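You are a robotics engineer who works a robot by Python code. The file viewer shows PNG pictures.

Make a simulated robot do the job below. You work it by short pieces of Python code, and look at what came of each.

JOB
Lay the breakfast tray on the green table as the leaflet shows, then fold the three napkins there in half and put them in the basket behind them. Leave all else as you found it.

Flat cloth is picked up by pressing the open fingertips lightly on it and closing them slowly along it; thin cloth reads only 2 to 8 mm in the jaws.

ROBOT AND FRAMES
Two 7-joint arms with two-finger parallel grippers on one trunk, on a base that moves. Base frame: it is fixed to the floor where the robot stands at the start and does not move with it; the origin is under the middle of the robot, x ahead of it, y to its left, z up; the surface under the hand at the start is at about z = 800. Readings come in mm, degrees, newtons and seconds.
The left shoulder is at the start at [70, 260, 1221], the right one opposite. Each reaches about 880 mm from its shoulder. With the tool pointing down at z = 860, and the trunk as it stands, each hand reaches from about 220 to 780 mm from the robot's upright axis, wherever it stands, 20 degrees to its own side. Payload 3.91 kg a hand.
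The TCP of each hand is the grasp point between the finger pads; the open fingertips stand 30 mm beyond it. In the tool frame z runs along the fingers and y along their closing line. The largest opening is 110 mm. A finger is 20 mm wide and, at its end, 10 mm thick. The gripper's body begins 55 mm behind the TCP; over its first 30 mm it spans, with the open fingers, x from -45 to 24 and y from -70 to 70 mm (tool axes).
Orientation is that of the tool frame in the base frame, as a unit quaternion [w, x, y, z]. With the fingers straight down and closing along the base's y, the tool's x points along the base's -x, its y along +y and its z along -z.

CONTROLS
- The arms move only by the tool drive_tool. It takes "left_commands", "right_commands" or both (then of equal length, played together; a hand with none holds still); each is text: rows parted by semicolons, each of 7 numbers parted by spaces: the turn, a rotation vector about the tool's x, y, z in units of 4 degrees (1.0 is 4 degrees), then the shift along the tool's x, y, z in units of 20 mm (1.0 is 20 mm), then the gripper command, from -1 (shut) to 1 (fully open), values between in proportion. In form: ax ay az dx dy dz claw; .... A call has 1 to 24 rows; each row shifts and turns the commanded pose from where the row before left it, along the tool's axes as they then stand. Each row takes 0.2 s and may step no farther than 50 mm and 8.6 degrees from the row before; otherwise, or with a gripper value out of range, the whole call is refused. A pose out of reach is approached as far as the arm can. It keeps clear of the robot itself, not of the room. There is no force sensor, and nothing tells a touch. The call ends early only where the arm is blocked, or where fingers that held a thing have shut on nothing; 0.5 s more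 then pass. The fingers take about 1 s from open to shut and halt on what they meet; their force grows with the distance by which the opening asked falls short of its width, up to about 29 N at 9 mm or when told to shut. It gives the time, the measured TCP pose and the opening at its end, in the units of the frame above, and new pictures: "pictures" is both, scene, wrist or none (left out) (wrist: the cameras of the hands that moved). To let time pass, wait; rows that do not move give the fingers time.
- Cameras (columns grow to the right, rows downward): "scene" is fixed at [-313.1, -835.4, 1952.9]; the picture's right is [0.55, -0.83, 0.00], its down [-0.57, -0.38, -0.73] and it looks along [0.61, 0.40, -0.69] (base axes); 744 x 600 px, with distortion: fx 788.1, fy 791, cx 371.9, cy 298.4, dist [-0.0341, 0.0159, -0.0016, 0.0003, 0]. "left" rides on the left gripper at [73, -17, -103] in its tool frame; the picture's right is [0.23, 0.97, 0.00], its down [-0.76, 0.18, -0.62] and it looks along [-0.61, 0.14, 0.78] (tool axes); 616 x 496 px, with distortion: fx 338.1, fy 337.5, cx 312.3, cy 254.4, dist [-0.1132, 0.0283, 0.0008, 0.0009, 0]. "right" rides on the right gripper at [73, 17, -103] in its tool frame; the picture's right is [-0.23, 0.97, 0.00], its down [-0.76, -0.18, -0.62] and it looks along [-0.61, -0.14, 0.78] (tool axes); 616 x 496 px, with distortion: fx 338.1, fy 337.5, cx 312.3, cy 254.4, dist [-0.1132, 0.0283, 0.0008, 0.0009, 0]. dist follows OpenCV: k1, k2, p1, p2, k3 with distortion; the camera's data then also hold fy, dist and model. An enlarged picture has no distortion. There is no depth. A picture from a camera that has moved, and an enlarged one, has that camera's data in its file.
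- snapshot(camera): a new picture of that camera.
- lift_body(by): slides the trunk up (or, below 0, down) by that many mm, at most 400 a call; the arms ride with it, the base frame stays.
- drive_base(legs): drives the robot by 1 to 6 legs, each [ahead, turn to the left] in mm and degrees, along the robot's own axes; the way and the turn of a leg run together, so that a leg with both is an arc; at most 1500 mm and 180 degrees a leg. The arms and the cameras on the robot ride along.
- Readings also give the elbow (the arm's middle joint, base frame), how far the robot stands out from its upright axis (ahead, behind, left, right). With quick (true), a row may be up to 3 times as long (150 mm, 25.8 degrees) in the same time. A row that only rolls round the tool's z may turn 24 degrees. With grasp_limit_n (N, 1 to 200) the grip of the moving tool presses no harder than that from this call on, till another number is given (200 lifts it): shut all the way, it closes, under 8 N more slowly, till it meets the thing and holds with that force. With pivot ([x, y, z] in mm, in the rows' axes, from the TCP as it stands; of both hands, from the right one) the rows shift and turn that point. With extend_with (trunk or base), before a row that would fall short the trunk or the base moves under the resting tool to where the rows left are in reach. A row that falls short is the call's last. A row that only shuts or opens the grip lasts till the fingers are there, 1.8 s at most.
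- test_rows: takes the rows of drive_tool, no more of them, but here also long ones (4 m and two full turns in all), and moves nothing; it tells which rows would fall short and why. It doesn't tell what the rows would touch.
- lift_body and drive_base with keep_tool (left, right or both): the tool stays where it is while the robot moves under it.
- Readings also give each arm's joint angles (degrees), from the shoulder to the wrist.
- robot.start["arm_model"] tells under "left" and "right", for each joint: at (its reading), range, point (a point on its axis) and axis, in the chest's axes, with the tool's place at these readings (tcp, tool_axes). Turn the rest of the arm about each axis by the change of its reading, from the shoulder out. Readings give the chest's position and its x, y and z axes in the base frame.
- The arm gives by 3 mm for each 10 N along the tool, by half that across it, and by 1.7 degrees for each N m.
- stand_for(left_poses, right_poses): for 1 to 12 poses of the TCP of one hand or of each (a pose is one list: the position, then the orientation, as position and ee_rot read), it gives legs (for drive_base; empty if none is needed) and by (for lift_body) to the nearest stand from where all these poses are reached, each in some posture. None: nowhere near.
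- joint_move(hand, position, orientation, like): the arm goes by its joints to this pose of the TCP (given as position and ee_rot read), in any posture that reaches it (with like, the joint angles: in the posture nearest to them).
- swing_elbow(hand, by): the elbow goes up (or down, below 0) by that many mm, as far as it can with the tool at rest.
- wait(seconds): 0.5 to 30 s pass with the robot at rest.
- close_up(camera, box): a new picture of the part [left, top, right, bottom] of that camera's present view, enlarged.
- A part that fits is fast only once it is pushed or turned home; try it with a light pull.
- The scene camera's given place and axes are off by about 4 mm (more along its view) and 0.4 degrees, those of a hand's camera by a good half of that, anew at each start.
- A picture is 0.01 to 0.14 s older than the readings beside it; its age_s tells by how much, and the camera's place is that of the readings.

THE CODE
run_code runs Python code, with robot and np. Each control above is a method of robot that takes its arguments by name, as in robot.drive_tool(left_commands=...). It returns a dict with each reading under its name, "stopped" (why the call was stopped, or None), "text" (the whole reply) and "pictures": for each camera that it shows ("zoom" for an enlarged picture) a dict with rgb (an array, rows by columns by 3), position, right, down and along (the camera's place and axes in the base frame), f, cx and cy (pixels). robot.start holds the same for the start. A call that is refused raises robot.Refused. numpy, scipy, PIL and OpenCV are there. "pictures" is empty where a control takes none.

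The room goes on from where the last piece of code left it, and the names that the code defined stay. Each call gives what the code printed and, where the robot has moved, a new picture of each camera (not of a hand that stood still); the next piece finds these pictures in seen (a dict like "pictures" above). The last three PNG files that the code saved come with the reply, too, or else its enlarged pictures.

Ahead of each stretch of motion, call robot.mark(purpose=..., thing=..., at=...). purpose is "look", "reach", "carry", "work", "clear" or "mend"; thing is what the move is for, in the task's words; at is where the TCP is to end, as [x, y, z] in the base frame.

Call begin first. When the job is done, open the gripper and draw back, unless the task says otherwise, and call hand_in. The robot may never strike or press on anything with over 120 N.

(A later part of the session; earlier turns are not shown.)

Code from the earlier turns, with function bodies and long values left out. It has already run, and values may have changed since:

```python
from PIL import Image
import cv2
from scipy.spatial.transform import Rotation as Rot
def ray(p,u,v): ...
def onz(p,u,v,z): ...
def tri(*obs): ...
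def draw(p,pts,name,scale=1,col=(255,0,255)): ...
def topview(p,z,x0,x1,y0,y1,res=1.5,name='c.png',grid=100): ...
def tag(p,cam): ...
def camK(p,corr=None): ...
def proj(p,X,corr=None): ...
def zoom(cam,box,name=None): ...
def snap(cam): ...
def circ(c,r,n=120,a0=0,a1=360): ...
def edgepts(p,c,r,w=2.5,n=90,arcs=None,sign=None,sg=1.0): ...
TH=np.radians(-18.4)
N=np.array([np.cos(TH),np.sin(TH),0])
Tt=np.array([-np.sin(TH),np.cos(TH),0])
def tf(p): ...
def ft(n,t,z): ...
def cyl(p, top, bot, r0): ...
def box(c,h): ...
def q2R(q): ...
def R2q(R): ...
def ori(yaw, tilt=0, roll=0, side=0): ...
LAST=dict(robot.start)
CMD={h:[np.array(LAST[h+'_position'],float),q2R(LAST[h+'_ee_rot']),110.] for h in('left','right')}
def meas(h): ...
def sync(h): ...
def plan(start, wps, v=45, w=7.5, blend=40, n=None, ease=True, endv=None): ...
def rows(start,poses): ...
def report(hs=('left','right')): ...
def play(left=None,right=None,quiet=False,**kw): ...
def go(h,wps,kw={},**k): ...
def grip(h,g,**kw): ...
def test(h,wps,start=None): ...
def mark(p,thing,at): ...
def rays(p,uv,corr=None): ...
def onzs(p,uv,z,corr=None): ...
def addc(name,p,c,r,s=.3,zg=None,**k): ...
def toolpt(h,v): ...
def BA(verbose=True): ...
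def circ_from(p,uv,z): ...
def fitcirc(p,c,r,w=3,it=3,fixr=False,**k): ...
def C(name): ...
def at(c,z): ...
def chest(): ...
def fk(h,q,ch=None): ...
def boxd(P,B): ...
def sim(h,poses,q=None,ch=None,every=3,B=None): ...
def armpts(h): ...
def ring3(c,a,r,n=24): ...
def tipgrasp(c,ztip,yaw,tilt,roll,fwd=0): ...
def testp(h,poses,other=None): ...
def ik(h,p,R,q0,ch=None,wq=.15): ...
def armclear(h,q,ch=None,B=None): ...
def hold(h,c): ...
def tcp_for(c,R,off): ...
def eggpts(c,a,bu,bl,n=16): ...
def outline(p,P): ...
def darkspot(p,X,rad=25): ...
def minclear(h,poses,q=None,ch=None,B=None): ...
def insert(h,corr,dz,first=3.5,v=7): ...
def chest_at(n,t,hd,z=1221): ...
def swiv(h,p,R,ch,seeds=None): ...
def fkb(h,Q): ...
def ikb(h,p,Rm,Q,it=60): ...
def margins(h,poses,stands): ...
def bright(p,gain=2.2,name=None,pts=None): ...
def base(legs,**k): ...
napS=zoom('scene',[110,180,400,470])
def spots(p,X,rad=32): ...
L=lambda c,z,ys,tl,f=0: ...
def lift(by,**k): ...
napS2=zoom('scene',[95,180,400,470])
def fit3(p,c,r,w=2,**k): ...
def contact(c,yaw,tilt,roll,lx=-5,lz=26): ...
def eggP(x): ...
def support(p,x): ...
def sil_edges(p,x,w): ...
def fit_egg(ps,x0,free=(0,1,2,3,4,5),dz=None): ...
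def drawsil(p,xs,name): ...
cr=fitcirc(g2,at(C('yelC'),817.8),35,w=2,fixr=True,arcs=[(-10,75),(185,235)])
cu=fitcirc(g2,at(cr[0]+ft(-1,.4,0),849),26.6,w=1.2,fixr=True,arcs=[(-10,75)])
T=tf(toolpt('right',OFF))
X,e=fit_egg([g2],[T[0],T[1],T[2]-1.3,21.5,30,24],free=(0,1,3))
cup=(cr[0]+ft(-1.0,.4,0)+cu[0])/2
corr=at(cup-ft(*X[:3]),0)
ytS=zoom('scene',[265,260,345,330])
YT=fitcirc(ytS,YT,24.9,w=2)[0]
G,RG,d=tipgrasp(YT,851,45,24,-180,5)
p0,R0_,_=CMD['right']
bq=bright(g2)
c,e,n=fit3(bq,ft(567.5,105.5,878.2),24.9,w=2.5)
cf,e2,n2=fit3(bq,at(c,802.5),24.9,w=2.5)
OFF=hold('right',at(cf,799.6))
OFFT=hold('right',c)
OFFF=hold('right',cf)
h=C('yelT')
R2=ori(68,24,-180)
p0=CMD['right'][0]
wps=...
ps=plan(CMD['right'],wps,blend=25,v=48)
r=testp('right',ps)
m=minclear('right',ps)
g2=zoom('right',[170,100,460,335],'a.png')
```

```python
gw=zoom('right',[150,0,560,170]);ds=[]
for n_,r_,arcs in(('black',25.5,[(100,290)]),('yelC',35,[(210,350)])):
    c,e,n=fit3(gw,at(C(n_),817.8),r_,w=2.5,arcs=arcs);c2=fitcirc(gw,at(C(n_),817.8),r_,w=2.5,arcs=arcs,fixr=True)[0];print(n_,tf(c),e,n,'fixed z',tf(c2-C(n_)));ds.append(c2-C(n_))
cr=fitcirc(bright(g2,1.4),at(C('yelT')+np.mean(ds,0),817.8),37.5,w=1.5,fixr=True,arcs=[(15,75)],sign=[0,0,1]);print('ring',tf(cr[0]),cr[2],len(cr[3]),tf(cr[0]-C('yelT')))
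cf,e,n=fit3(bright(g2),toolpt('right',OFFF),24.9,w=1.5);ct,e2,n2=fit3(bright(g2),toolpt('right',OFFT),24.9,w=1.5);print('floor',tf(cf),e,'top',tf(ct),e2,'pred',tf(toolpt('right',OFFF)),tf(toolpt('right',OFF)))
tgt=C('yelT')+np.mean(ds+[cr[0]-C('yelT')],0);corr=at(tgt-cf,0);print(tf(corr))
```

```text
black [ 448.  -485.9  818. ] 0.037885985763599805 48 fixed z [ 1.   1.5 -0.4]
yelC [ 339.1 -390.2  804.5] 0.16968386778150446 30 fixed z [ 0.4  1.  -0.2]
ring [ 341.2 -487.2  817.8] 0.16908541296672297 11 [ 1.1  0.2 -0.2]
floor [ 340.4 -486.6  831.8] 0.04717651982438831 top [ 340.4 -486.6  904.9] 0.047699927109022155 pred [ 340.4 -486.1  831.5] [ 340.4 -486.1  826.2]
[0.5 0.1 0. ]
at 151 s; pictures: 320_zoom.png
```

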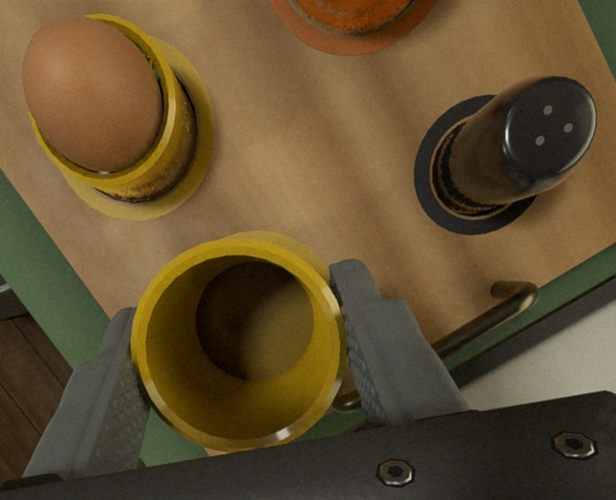

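```python
insert('right',ft(.6,.2,0),826.2-808.6)
g2=zoom('right',[170,100,460,335])
cf,e,n=fit3(bright(g2),toolpt('right',OFFF),24.9,w=1.5);ct,e2,n2=fit3(bright(g2),toolpt('right',OFFT),24.9,w=1.5);print('floor',tf(cf),e,'top',tf(ct),e2,'pred',tf(toolpt('right',OFFF)),tf(toolpt('right',OFF)))
```

```text
right ntz [ 339.2 -490.2  888.8] err [0.5 1.7 1.1] rot err 0.29 grip 57.7 elbow [ 105.5 -637.3 1262. ] J [57.5, 85.9, -91.3, 107.8, -42.9, 7.1, -141.3]
went down 16.5 of 17.6 side [0.5 0.9 0. ]
floor [ 341.6 -485.7  815.1] 0.048811610302291086 top [ 341.6 -485.4  888.2] 0.048393784864913414 pred [ 341.6 -485.1  815. ] [ 341.6 -485.1  809.7]
at 152 s; pictures: scene, right, 323_zoom.png
```

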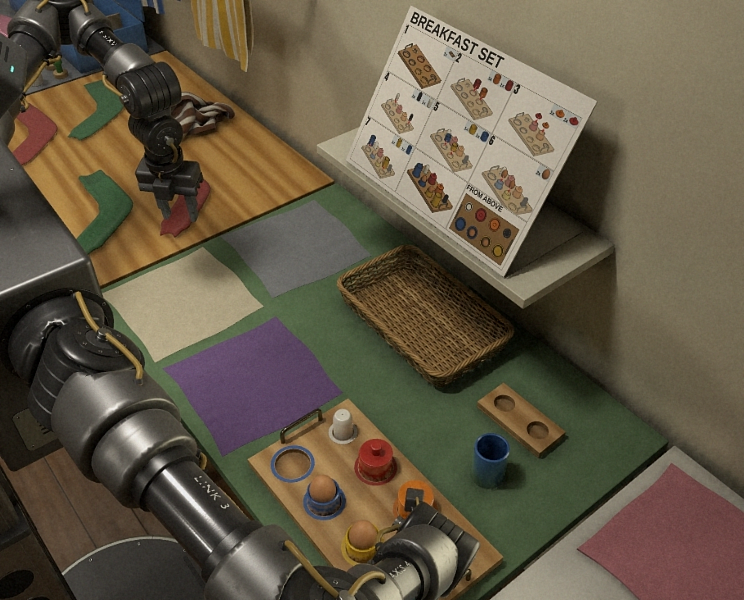

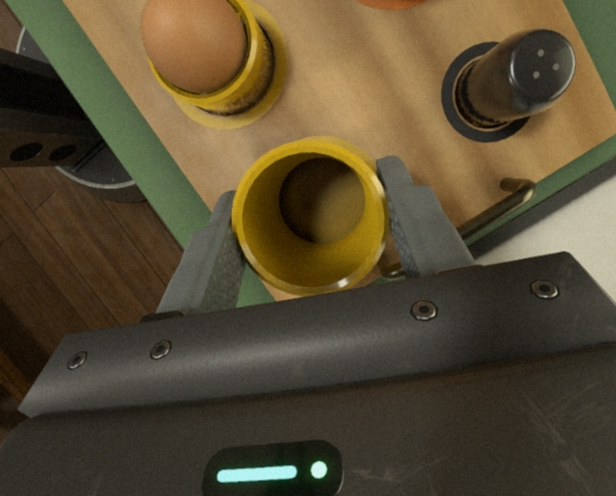

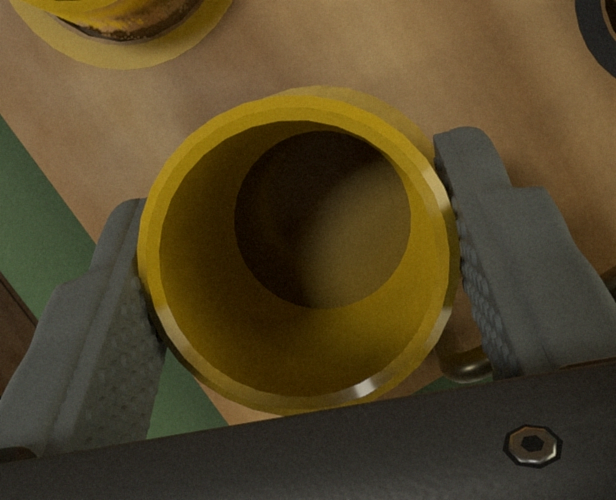

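```python
CMD['right'][0]=CMD['right'][0]+ft(0,.8,.2)
BT=ft(595.3,-410.7,879.5)
G,RG,d=tipgrasp(BT,851,40,15,-180,3)
p0,R0_,_=CMD['right']
wps=[(p0+[0,0,56],None,78,28),(G-d*58+ft(-10,-5,0),RG,80),(G,RG,80,25)]
ps=plan([p0,R0_,78],wps,blend=25,v=48);r=testp('right',ps);m=minclear('right',ps)
for p,R,g_ in ps: print(tf(p+R.apply([-10,0,30])))
assert 'every row' in r['text'] and min(m.values())>22
mark('clear','yellow tumbler',wps[0][0])
grip('right',78,quiet=True)
mark('reach','blue tumbler',G)
play(right=ps)
g2=zoom('right',[170,100,460,335],'b.png')
c,e,n=fit3(bright(g2),at(BT,878.2),24.9,w=2.5);print(tf(c),e,n)
```

```text
11 every row is in reach
clear {'elb': 357, 'fore': 138, 'j5': 141, 'j6': 110, 'hand': 74} ikerr 0.0 q [  70   47  -85   71  -62   -4 -111]
[ 339.8 -488.3  869.3]
[ 340.5 -488.1  895. ]
[ 365.6 -481.8  911.5]
[ 407.7 -471.1  910. ]
[ 449.9 -460.3  908.5]
[ 491.9 -449.5  907. ]
[ 533.9 -438.7  905.6]
[ 568.7 -428.3  895.7]
[ 579.4 -422.3  876.5]
[ 587.4 -416.9  855.7]
[ 590.2 -415.   848.4]
right ntz [ 592.2 -412.9  880.5] err [0.6 0.9 0.5] rot err 0.35 grip 80.7 elbow [ 326.7 -522.6 1208. ] J [72.0, 47.0, -89.9, 71.0, -59.5, -2.2, -109.5]
[ 595.5 -409.4  878. ] 0.047058186311225825 89
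at 156 s; pictures: scene, right, b.png
```

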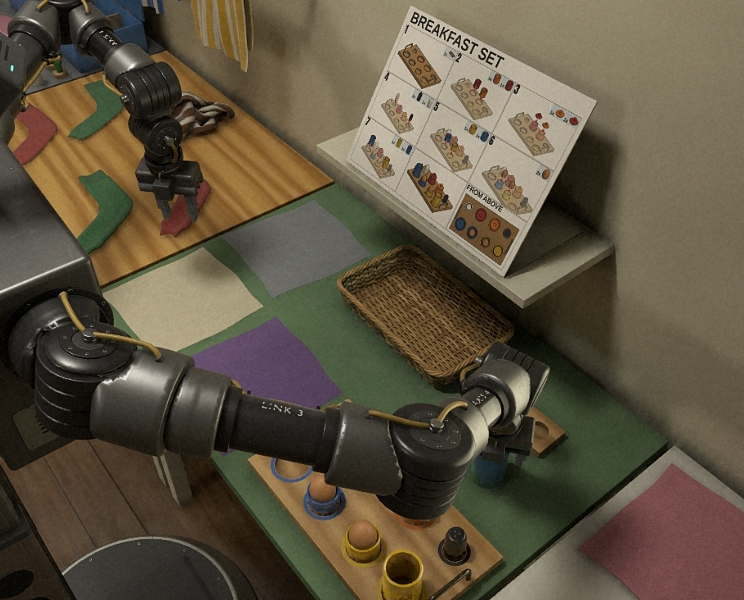

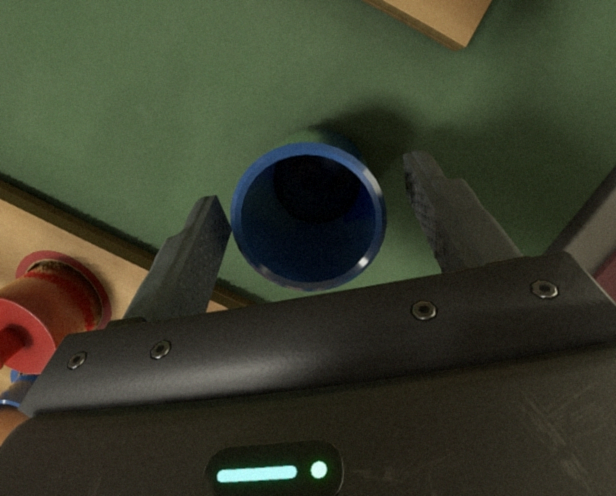

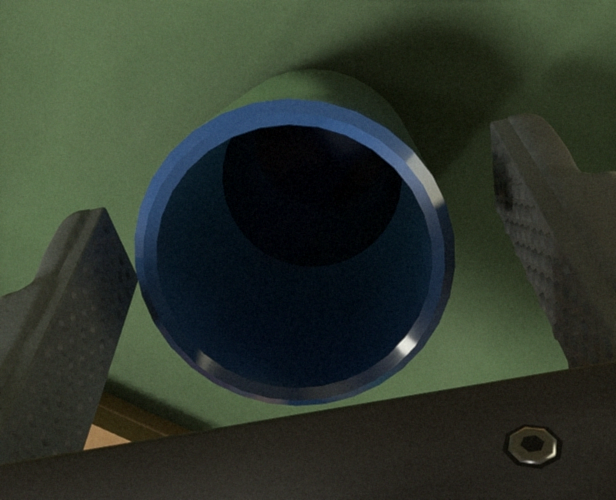

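```python
grip('right',0,grasp_limit_n=15)
assert 54<LAST['right_grip_width']<60
g2=zoom('right',[170,100,460,335]);bq=bright(g2)
c,e,n=fit3(bq,ft(595.5,-409.8,878),24.9,w=2.5);print(tf(c),e)
OFF=hold('right',at(c,799.6));OFFT=hold('right',c);OFFF=hold('right',at(c,804.8))
h=C('bluT');R2=ori(82,15,-180);p0=CMD['right'][0]
wps=[(p0+ft(-6,0,55),None,0,30),(ft(535,-310,979),ori(55,15,-180),0),(tcp_for(at(h,898)+ft(50,-10,0),R2,OFF),R2,0),(tcp_for(at(h,876),R2,OFF),R2,0,35),(tcp_for(at(h,826),R2,OFF),R2,0,28)]
ps=plan(CMD['right'],wps,blend=25,v=48);r=testp('right',ps);m=minclear('right',ps)
for p,R,g_ in ps: print(tf(p+R.apply(OFF)))
assert 'every row' in r['text'] and min(m.values())>22
mark('carry','blue tumbler',tcp_for(at(h,809),R2,OFF))
play(right=ps)
g2=zoom('right',[170,80,460,315],'a.png')
Rv=snap('right')
```

```text
right ntz [ 592.  -412.9  880.4] err [0.4 0.8 0.4] rot err 0.32 grip 56.6 elbow [ 325.1 -524.2 1208. ] J [71.9, 47.3, -89.8, 71.6, -59.3, -2.7, -109.4]
[ 596.1 -409.6  878. ] 0.04820663704616557
13 every row is in reach
clear {'elb': 328, 'fore': 141, 'j5': 146, 'j6': 110, 'hand': 47} ikerr 0.0 q [ 67  44 -92 133 -72 -26 -90]
[ 594.1 -410.2  813.1]
[ 590.5 -408.9  840.9]
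[ 576.8 -384.2  865.1]
[ 558.  -346.1  881.1]
[ 536.7 -308.9  895.5]
[ 501.5 -281.2  898.2]
[ 463.6 -255.9  898.1]
[ 425.7 -230.8  898.1]
[ 387.4 -208.4  895.2]
[ 357.9 -200.4  884. ]
[ 340.4 -196.9  861.3]
[ 339.3 -196.7  835.2]
[ 339.3 -196.7  826. ]
right ntz [ 339.  -201.1  907.1] err [0.3 0.9 0.3] rot err 0.20 grip 56.6 elbow [ 341.2 -503.  1197. ] J [72.0, 43.1, -99.8, 133.4, -66.0, -25.4, -90.5]
at 160 s; pictures: scene, right, a.png
```

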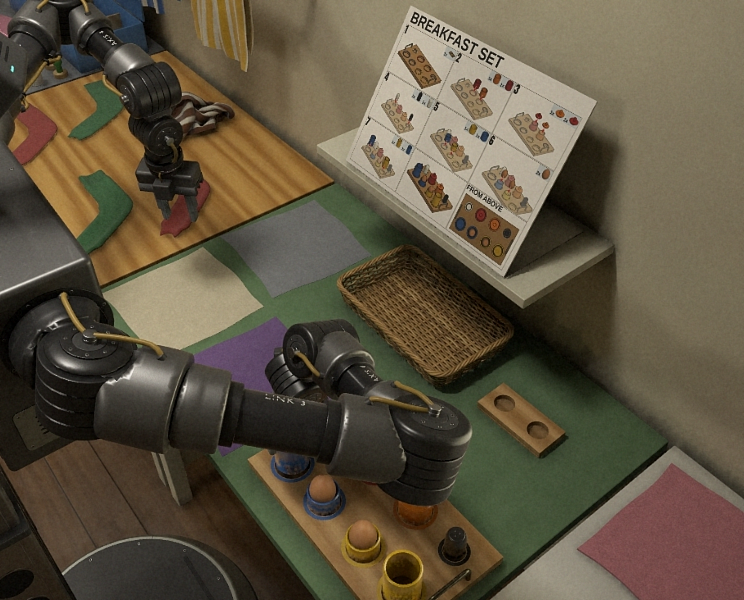

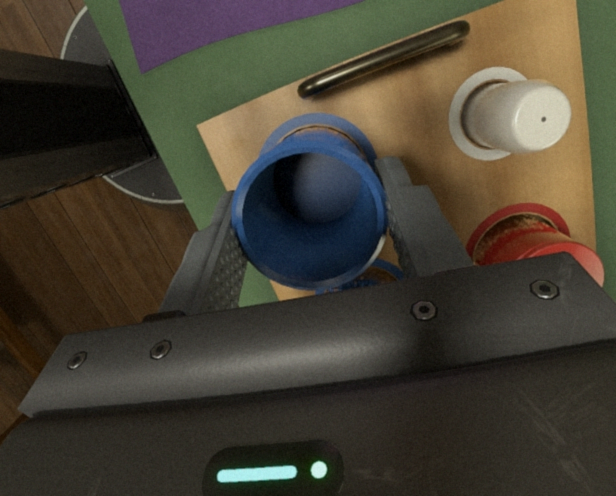

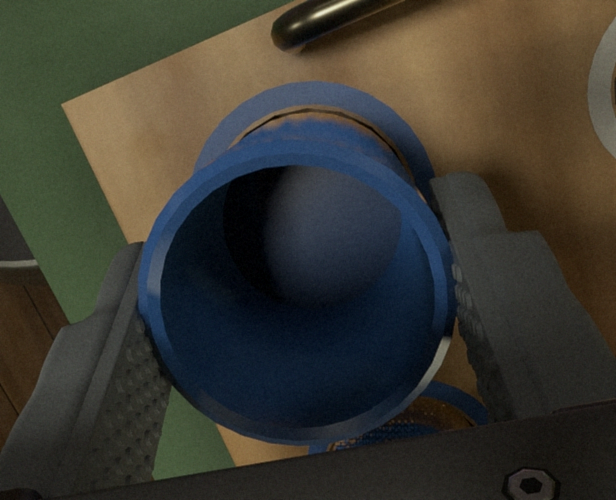

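```python
cr=fitcirc(g2,at(C('bluT'),817.8),37.5,w=2,fixr=True,arcs=[(15,145)]);print('ring',tf(cr[0]),cr[2],len(cr[3]),tf(cr[0]-C('bluT')))
ct,e2,n2=fit3(bright(g2),toolpt('right',OFFT),24.9,w=1.5);cf=fitcirc(bright(g2),toolpt('right',OFFF),24.9,w=1.5,fixr=True,arcs=[(150,30)]);print('top',tf(ct),e2,'floor',tf(cf[0]),cf[2],'pred',tf(toolpt('right',OFFT)),tf(toolpt('right',OFF)))
bot=(ct+toolpt('right',OFF)-toolpt('right',OFFT)+cf[0])/2
corr=at(cr[0]-bot,0);print(tf(corr));assert np.linalg.norm(corr)<2.5
insert('right',corr,toolpt('right',OFF)[2]-808.6)
g2=zoom('right',[170,80,460,315],'a.png')
ct,e2,n2=fit3(bright(g2),toolpt('right',OFFT),24.9,w=1.5);print(tf(ct))
```

```text
ring [ 339.4 -196.6  817.8] 0.0398367414394869 31 [ 0.1  0.  -0.1]
top [ 340.3 -196.1  904.8] 0.05109446292258113 floor [ 340.  -196.   831.5] 0.1385908775855249 pred [ 339.8 -195.9  904.7] [ 339.5 -195.5  826.3]
[-0.6 -0.8  0. ]
right ntz [ 338.4 -201.6  890.4] err [0.5 0.9 1. ] rot err 0.37 grip 56.6 elbow [ 335.2 -504.  1184. ] J [69.3, 43.4, -100.0, 131.3, -64.3, -27.5, -93.9]
went down 16.7 of 17.7 side [0.  0.3 0. ]
[ 339.7 -196.7  888.1]
at 162 s; pictures: scene, right, a.png
```

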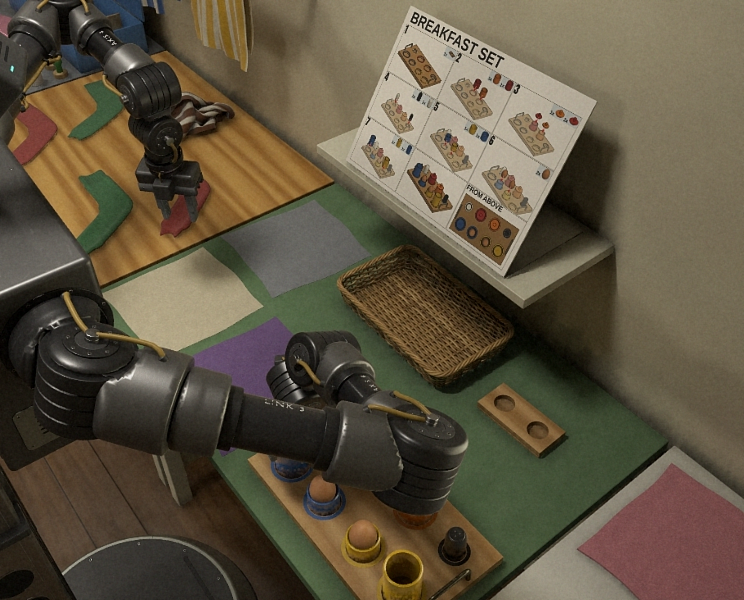

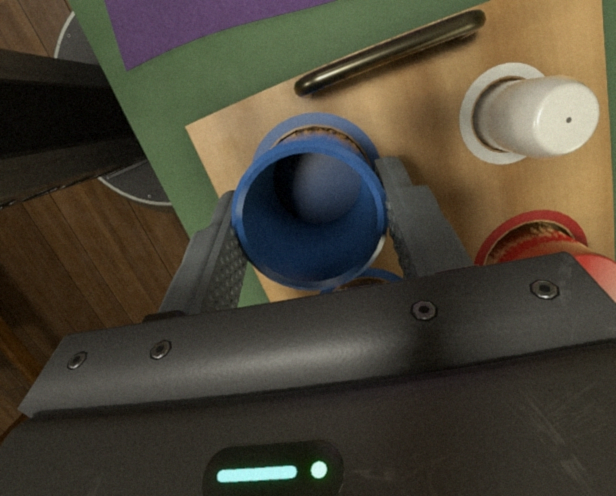

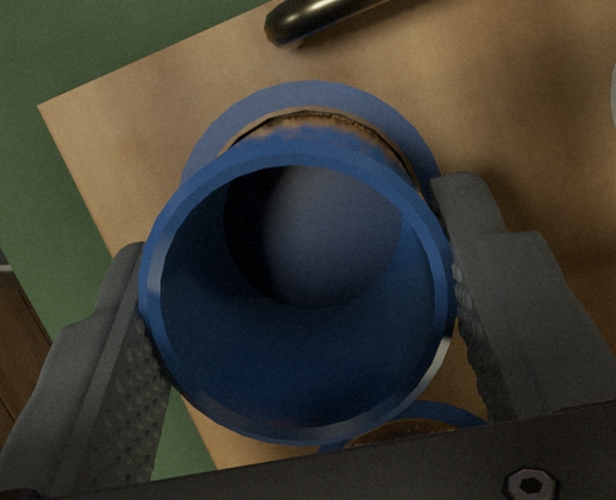

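```python
def topv(p,z,n0,n1,t0,t1,res=.8,name='c.png',grid=50,gain=1.0):
    ns=np.arange(n1,n0,-res);ts=np.arange(t1,t0,-res)
    A,B_=np.meshgrid(ns,ts,indexing='ij');Pp=A[...,None]*N+B_[...,None]*Tt+np.array([0,0,z])
    uv=proj(p,Pp.reshape(-1,3)).reshape(*A.shape,2).astype('f')
    src=p['rgb'] if gain==1 else bright(p,gain)['rgb']
    im=cv2.remap(src,uv[...,0],uv[...,1],cv2.INTER_CUBIC);raw=im.copy()
    if grid:
        ov=im.copy()
        for gx in np.arange(np.ceil(n0/grid)*grid,n1,grid): r=int(round((n1-gx)/res));cv2.line(ov,(0,r),(im.shape[1],r),(255,255,255),1)
        for gy in np.arange(np.ceil(t0/grid)*grid,t1,grid): cc=int(round((t1-gy)/res));cv2.line(ov,(cc,0),(cc,im.shape[0]),(255,255,255),1)
        im=cv2.addWeighted(im,.8,ov,.2,0)
        for gx in np.arange(np.ceil(n0/grid)*grid,n1,grid): r=int(round((n1-gx)/res));cv2.putText(im,str(int(gx)),(2,r-2),0,.4,(255,255,0),1)
        for gy in np.arange(np.ceil(t0/grid)*grid,t1,grid): cc=int(round((t1-gy)/res));cv2.putText(im,str(int(gy)),(cc+2,12),0,.4,(255,255,0),1)
    if name: Image.fromarray(im).save(name)
    return raw,ns,ts
raw,ns,ts=topv(napS2,800.3,220,900,-200,470,res=.7,name='a.png',gain=1.5)
bkS=zoom('scene',[325,230,525,395],'b.png')
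topv(bkS,853,600,900,-300,150,res=.5,name='c.png',gain=1.7);
```

```text
at 162 s; pictures: a.png, b.png, c.png
```

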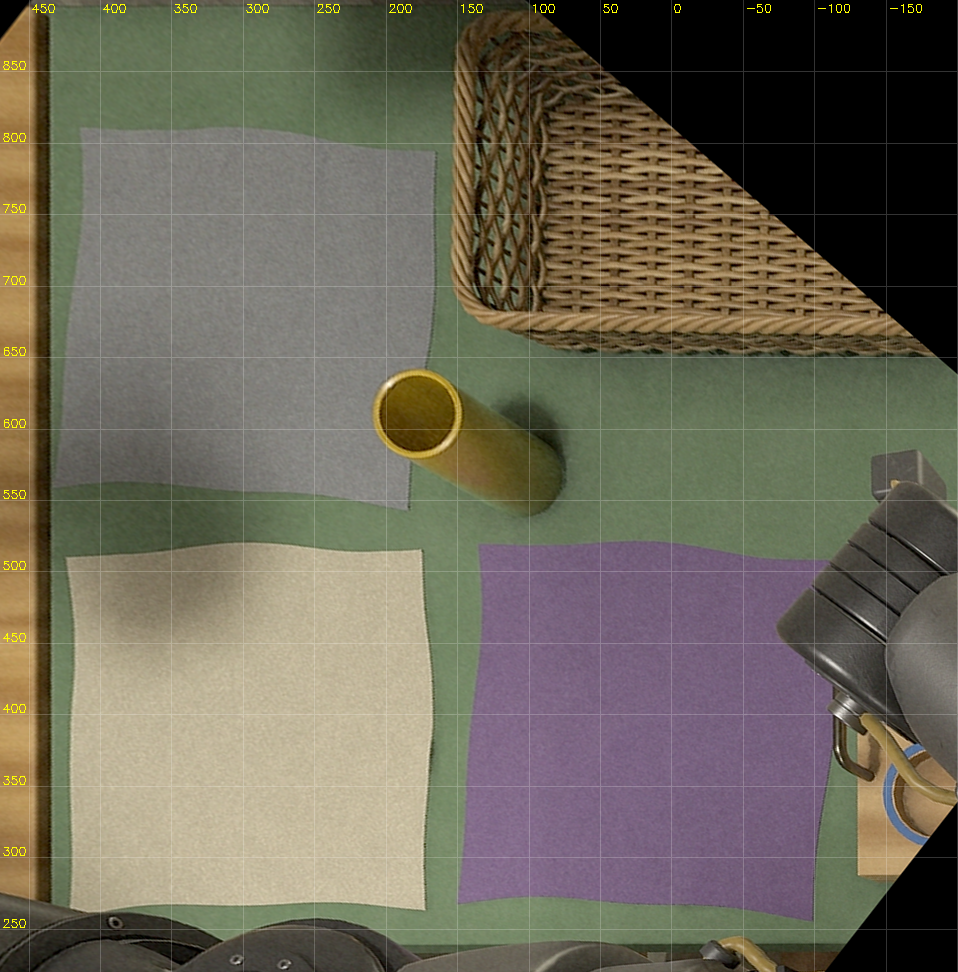

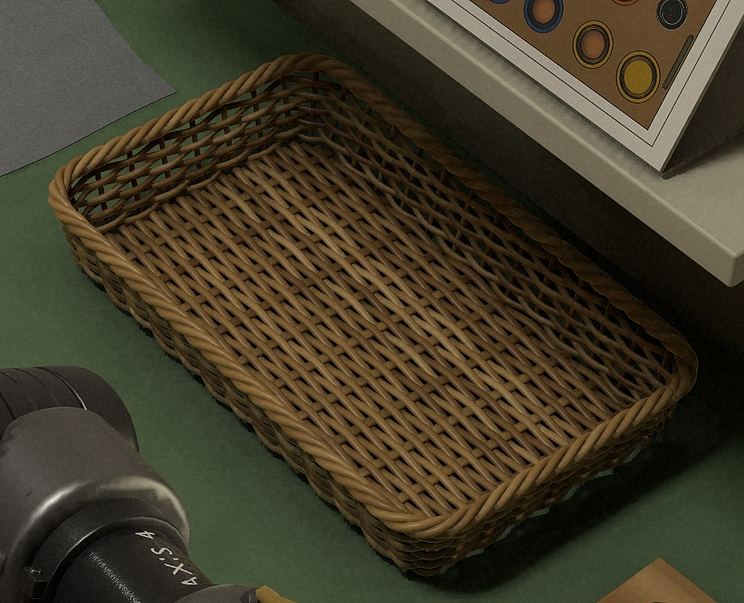

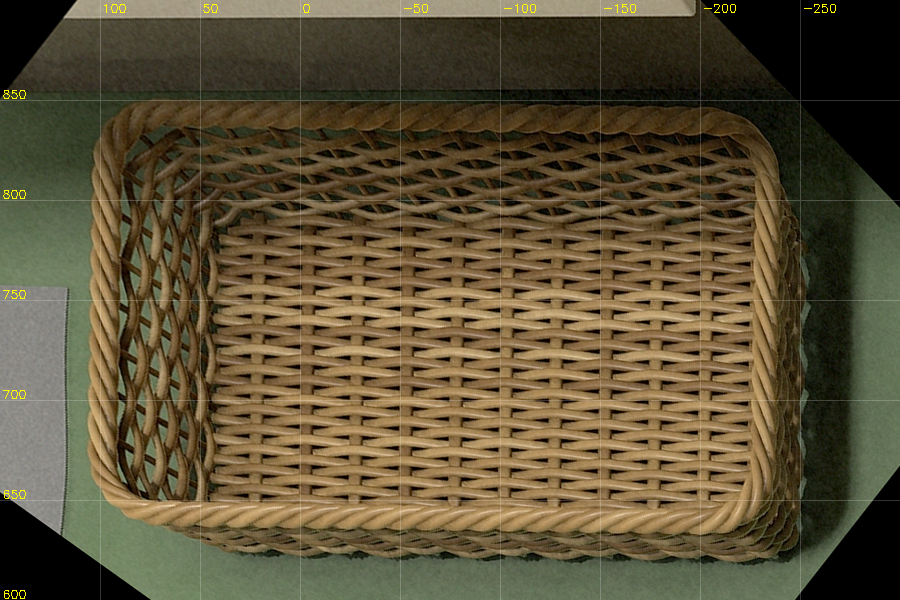

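```python
def outline_mask(p,seed,n0=220,n1=900,t0=-200,t1=470,z=800.5,tol=14,name=None):
    raw,ns,ts=topv(p,z,n0,n1,t0,t1,res=1,name=None,grid=0)
    lab=cv2.cvtColor(cv2.GaussianBlur(raw,(0,0),1),cv2.COLOR_RGB2LAB).astype(float)
    f=cv2.GaussianBlur(raw,(0,0),1).astype(float)+3;ch=f/f.sum(2,keepdims=True)*300
    i,j=int(n1-seed[0]),int(t1-seed[1]);ref=ch[i-8:i+8,j-8:j+8].reshape(-1,3).mean(0)
    gi,gj=int(n1-580),int(t1+60);grn=ch[gi-5:gi+5,gj-5:gj+5].reshape(-1,3).mean(0)
    dd=np.linalg.norm(ch-ref,axis=2);m=(dd<np.linalg.norm(ch-grn,axis=2))&(dd<tol)
    m=cv2.morphologyEx(m.astype('uint8'),cv2.MORPH_OPEN,np.ones((3,3)));k_,lb=cv2.connectedComponents(m);m=lb==lb[i,j]
    from scipy.ndimage import binary_fill_holes
    return binary_fill_holes(m),ns,ts,raw
def midline(m,ns,ts,inset=23):
    ii,jj=np.nonzero(m);nc,tc=ns[ii].mean(),ts[jj].mean();row=int(np.argmin(np.abs(ns-nc)))
    js=np.nonzero(m[row])[0];tl,tr=ts[js[0]],ts[js[-1]];out=[]
    for t in(tl-inset,tr+inset):
        vals=[]
        for dt in range(-8,9):
            col=np.nonzero(m[:,int(np.argmin(np.abs(ts-t-dt)))])[0];vals.append((ns[col[0]],ns[col[-1]]))
        a,b=np.median(vals,0);out.append(((a+b)/2,t,a-b))
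    print('centre %.1f %.1f area %.0f'%(nc,tc,m.sum()),'edges',tl,tr,'pinches',np.round(out,1).tolist());return out
MP=outline_mask(napS,(390,20),tol=25);pp=midline(*MP[:3])
MB=outline_mask(napS2,(390,300));pb=midline(*MB[:3])
im=MP[3].copy();im[MP[0]^(cv2.erode(MP[0].astype('uint8'),np.ones((3,3)))>0)]=255;im[MB[0]^(cv2.erode(MB[0].astype('uint8'),np.ones((3,3)))>0)]=255;Image.fromarray(im).save('a.png')
def nori(tilt=0,yaw=0):  # closing along the table's depth, camera to the left, fingers leaning forward
    return Rot.from_euler('z',np.degrees(TH)+yaw,degrees=True)*Rot.from_euler('y',-tilt,degrees=True)*Rot.from_euler('z',-np.degrees(TH),degrees=True)*ori(90,0,180)
def tip(n,t,z,R): return ft(n,t,z)-R.apply([0,0,30])
print(nori(40).apply([0,0,1])@N,tf(nori(0).apply([1,0,0])))
for h,tp_,tb in(('left',pp[0],35),('right',pp[1],-169)):
    poses=[(tip(tp_[0],tp_[1],800,nori()),nori()),(tip(tp_[0]+20,tp_[1],930,nori(15)),nori(15)),(tip(640,tb,965,nori(55)),nori(55)),(tip(815,tb,915,nori(65)),nori(65)),(tip(760,tb,868,nori(55)),nori(55)),(tip(705,tb,826,nori(40)),nori(40))]
    for st in[(0,0,-1.2,1294),(0,0,-1.2,1240)]: print(h,st,np.round(margins(h,poses,[st])[0]))
```

```text
centre 391.7 15.2 area 62193 edges 140 -113 pinches [[395.5, 117.0, 247.0], [382.5, -90.0, 251.0]]
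centre 363.1 291.0 area 76463 edges 421 169 pinches [[366.0, 398.0, 290.0], [367.5, 192.0, 293.0]]
0.6427876096865393 [0. 1. 0.]
left (0, 0, -1.2, 1294) [23. 14. 31. 26. 30. 30.]
left (0, 0, -1.2, 1240) [23. 10. 14. 30. 32. 31.]
right (0, 0, -1.2, 1294) [23. 17. 37. 34. 36. 35.]
right (0, 0, -1.2, 1240) [23. 12. 30. 36. 37. 37.]
at 162 s; pictures: a.png
```

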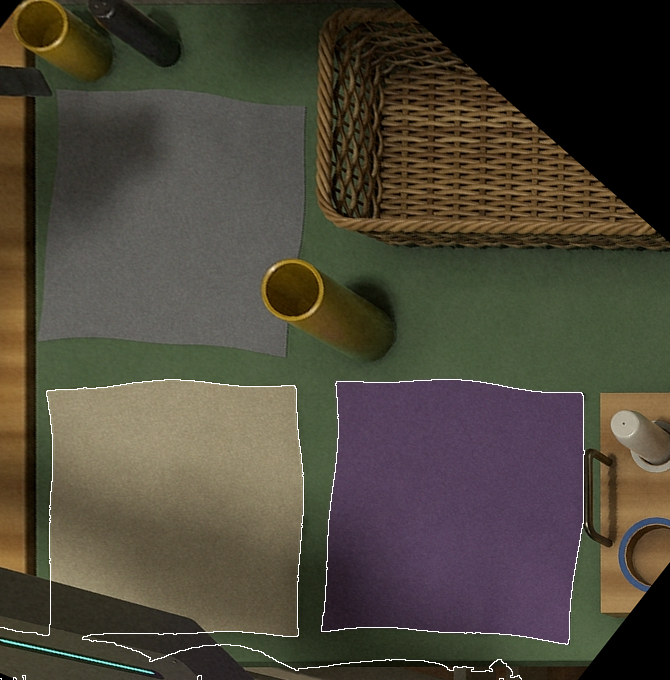

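```python
def test2(pl,pr):
    n=max(len(pl),len(pr));pl=pl+[pl[-1]]*(n-len(pl));pr=pr+[pr[-1]]*(n-len(pr))
    idx=np.round(np.linspace(0,n-1,min(n,24))).astype(int)
    r=robot.test_rows(left_commands=rows(CMD['left'],[pl[i] for i in idx]),right_commands=rows(CMD['right'],[pr[i] for i in idx]));print(n,r['text']);return 'every row' in r['text']
def plan2(wl,wr,sl=None,sr=None,**k):
    sl=sl or CMD['left'];sr=sr or CMD['right']
    n=max(len(plan(sl,wl,**k)),len(plan(sr,wr,**k)));return plan(sl,wl,n=n,**k),plan(sr,wr,n=n,**k)
PL,PR=ft(pp[0][0],pp[0][1],0),ft(pp[1][0],pp[1][1],0);Rn=nori(0,-3.6);OP=50
p0,R0_,_=CMD['right']
wr=[(p0+[0,0,54],None,78,28),(at(PR,935)+ft(-5,-10,0),Rn,OP),(at(PR,838),Rn,OP,30)]
wl=[(at(PL,900)+ft(3,20,0),Rn,OP),(at(PL,838),Rn,OP,30)]
pl,pr=plan2(wl,wr,sr=[p0,R0_,78],blend=25);ok=test2(pl,pr)
for a,b in zip(pl,pr): print(tf(a[0]+a[1].apply([0,0,30])),tf(b[0]+b[1].apply([0,0,30])))
assert ok
mark('clear','blue tumbler',wr[0][0])
grip('right',78,quiet=True)
mark('reach','purple napkin',at(PR,829))
play(left=pl,right=pr)
sj=zoom('scene',[255,390,515,600],'a.png')
```

```text
10 every row is in reach
[426.7 293.5 985.4] [ 339.1 -194.8  871.8]
[421.8 267.4 966. ] [ 339.2 -194.5  894.5]
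[417.  241.3 946.7] [ 344.6 -180.9  911.9]
[412.3 215.1 927.4] [ 357.3 -149.5  909.7]
[407.6 188.8 908. ] [ 370.1 -118.1  906.5]
[402.9 162.5 888.7] [378.  -99.2 888.9]
[399.  139.6 867.1] [379.6 -95.9 864.9]
[397.2 128.2 842.7] [380.8 -93.4 840.7]
[395.9 119.9 817. ] [382.1 -90.9 816.5]
[395.5 117.  808. ] [382.5 -90.  808. ]
left ntz [395.7 117.1 838.6] err [0.2 0.1 0.6] rot err 0.08 grip 50.6 elbow [ 439.8  322.3 1211. ] J [79.3, 14.8, -118.6, 109.2, -63.1, -19.8, 89.9]
right ntz [382.8 -89.8 837.4] err [ 0.3  0.2 -0.6] rot err 0.21 grip 50.6 elbow [ 434.3 -291.8 1211. ] J [79.6, 7.5, -119.6, 106.7, -62.9, -18.4, -80.0]
at 165 s; pictures: scene, right, left, a.png
```

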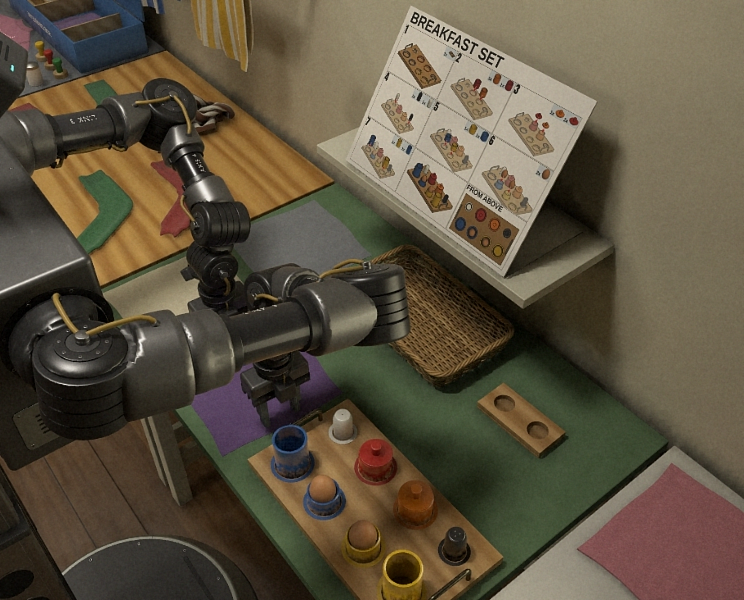

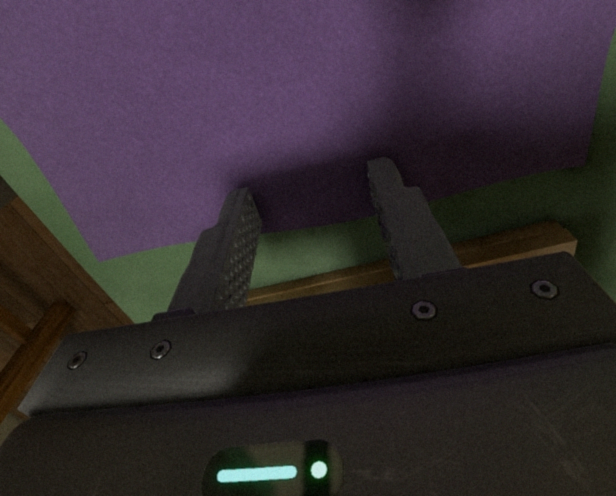

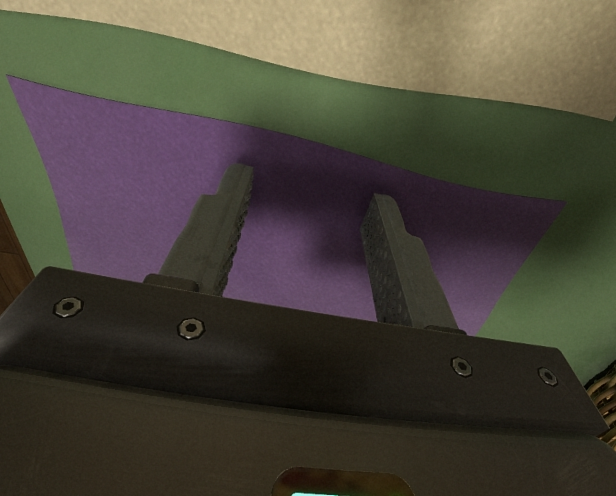

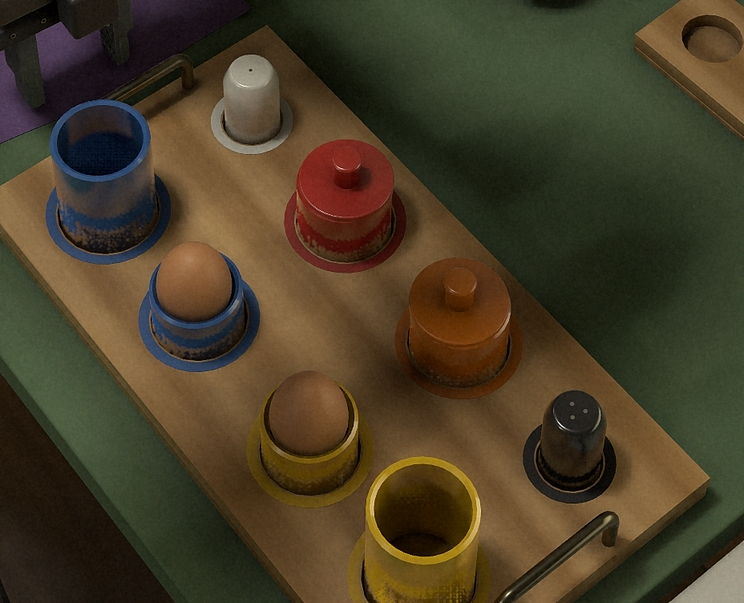

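```python
def both(wl,wr,kw={},**k):
    pl,pr=plan2(wl,wr,**k);return play(left=pl,right=pr,**kw)
mark('work','purple napkin',at(PR,829))
both([(at(PL,828.3),None,OP,5)],[(at(PR,828.8),None,OP,5)],ease=False)
```

```text
left ntz [395.8 117.  831.6] err [0.3 0.  3.3] rot err 0.26 grip 50.6 elbow [ 438.8  322.  1205. ] J [78.4, 14.7, -118.9, 107.9, -62.5, -20.2, 88.8]
right ntz [382.6 -89.5 831.7] err [0.1 0.5 2.9] rot err 0.17 grip 50.6 elbow [ 433.1 -291.2 1207. ] J [78.9, 7.4, -119.9, 105.7, -62.3, -18.7, -80.9]
at 166 s; pictures: scene, right, left
```

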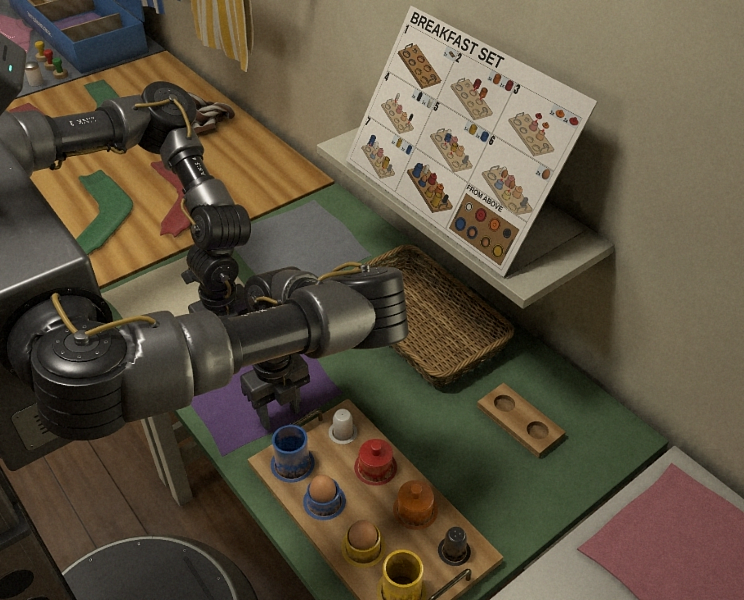

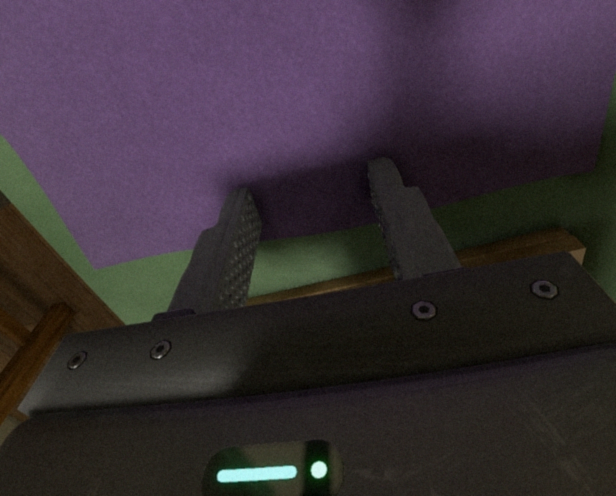

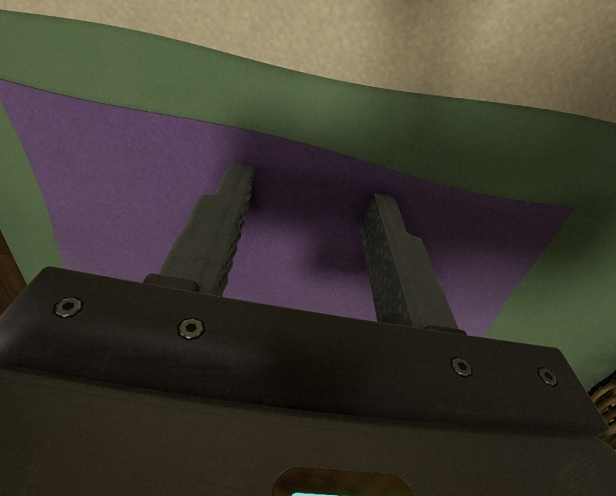

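```python
def pinch(hs,dz=0,start=50):
    ops=list(np.arange(start-4.5,12,-4.5))+[0,0,0]
    return play(**{h:[(CMD[h][0]+[0,0,dz],CMD[h][1],float(o)) for o in ops] for h in hs},grasp_limit_n=200)
r=pinch(('left','right'),dz=.8)
sj=zoom('scene',[150,300,360,470],'a.png')
```

```text
left ntz [395.4 116.7 831.7] err [-0.1 -0.3  2.6] rot err 0.33 grip 6.2 elbow [ 438.8  322.  1205. ] J [78.4, 14.8, -118.8, 108.1, -62.5, -20.4, 89.0]
right ntz [382.4 -89.1 831.8] err [-0.1  0.9  2.2] rot err 0.37 grip 6.9 elbow [ 432.4 -292.5 1206. ] J [78.9, 7.6, -119.8, 105.9, -62.2, -18.8, -80.9]
at 175 s; pictures: scene, right, left, a.png
```

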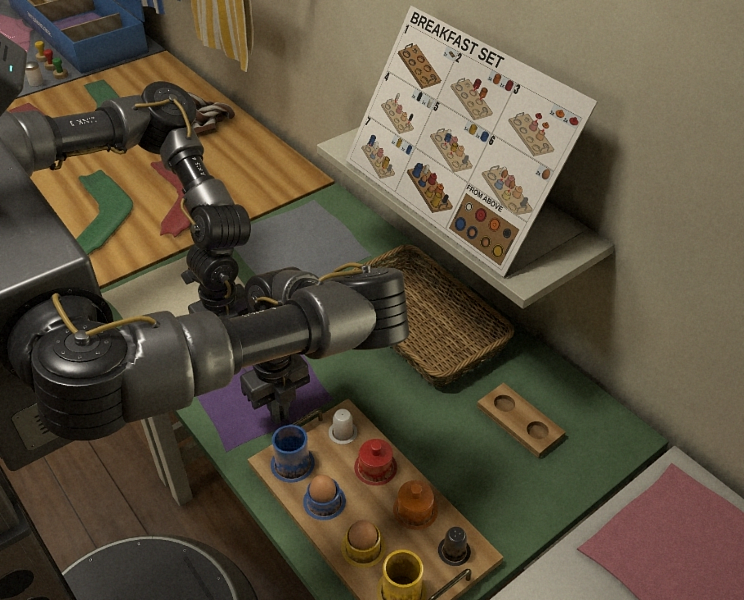

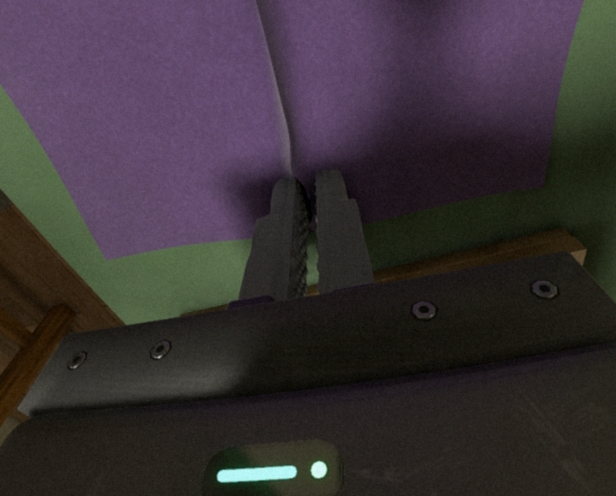

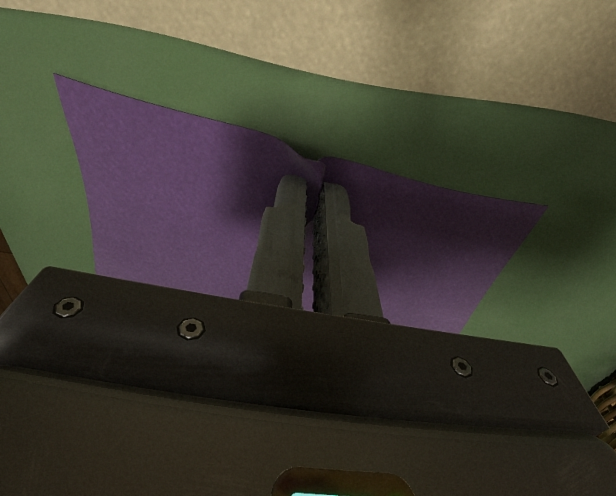

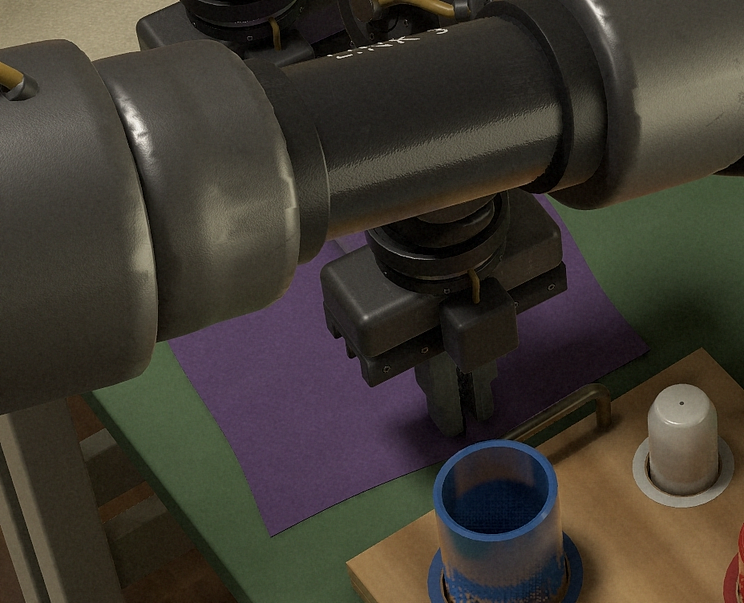

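```python
Rp=snap('right');Lp=snap('left')
print('R near',tf(onz(Rp,108,259,800)),'R far',tf(onz(Rp,546,187,800)),'L near',tf(onz(Lp,54,74,801)),'L far',tf(onz(Lp,547,206,801)))
print('scene near R',tf(onz(sj,272,537,800.5)),'far R',tf(onz(sj,651,351,800.5)))
a=zoom('right',[230,90,400,260]);b=zoom('left',[230,110,400,280]);bright(a,2.6,'a.png');bright(b,2.6,'b.png');
```

```text
R near [269. -93. 800.] R far [ 486.8 -115.4  800. ] L near [292.4 153.7 801. ] L far [502.9 132.8 801. ]
scene near R [266.8 -95.3 800.5] far R [ 484.8 -115.9  800.5]
at 175 s; pictures: a.png, b.png
```

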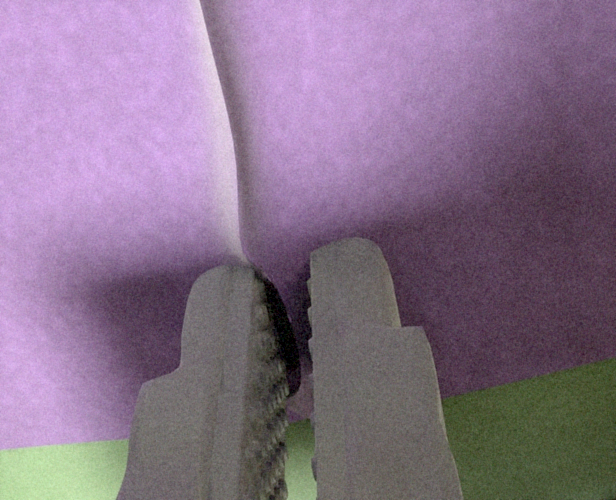

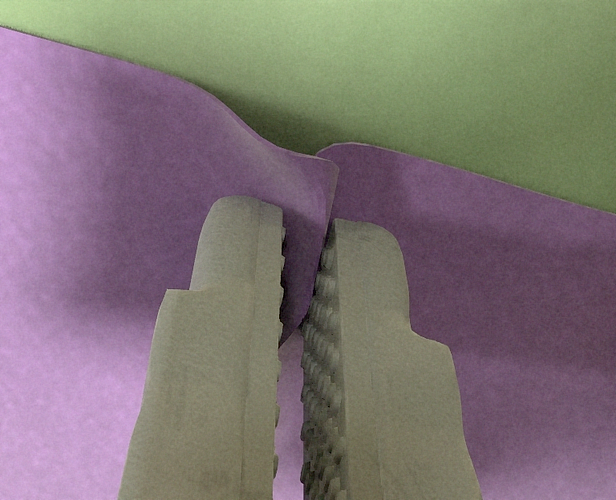

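```python
Rl_=nori(8,-2)
mark('work','purple napkin',tip(400,-90,930,Rl_))
both([(at(PL,870),None,0,14),(tip(410,116,932,Rl_),Rl_,0,22)],[(at(PR,870),None,0,14),(tip(402,-91,932,Rl_),Rl_,0,22)],blend=15)
sj=zoom('scene',[150,300,360,470],'a.png')
```

```text
left ntz [405.  116.1 962.6] err [-0.9 -0.1  0.9] rot err 0.25 grip 1.8 elbow [ 449.6  315.  1321. ] J [96.8, 13.8, -115.2, 127.4, -69.9, -16.4, 110.2]
right ntz [398.  -89.9 962.3] err [0.2 1.  0.6] rot err 0.17 grip 2.1 elbow [ 442.2 -283.9 1325. ] J [97.2, 6.6, -114.9, 123.5, -69.2, -14.0, -64.7]
at 178 s; pictures: scene, right, left, a.png
```

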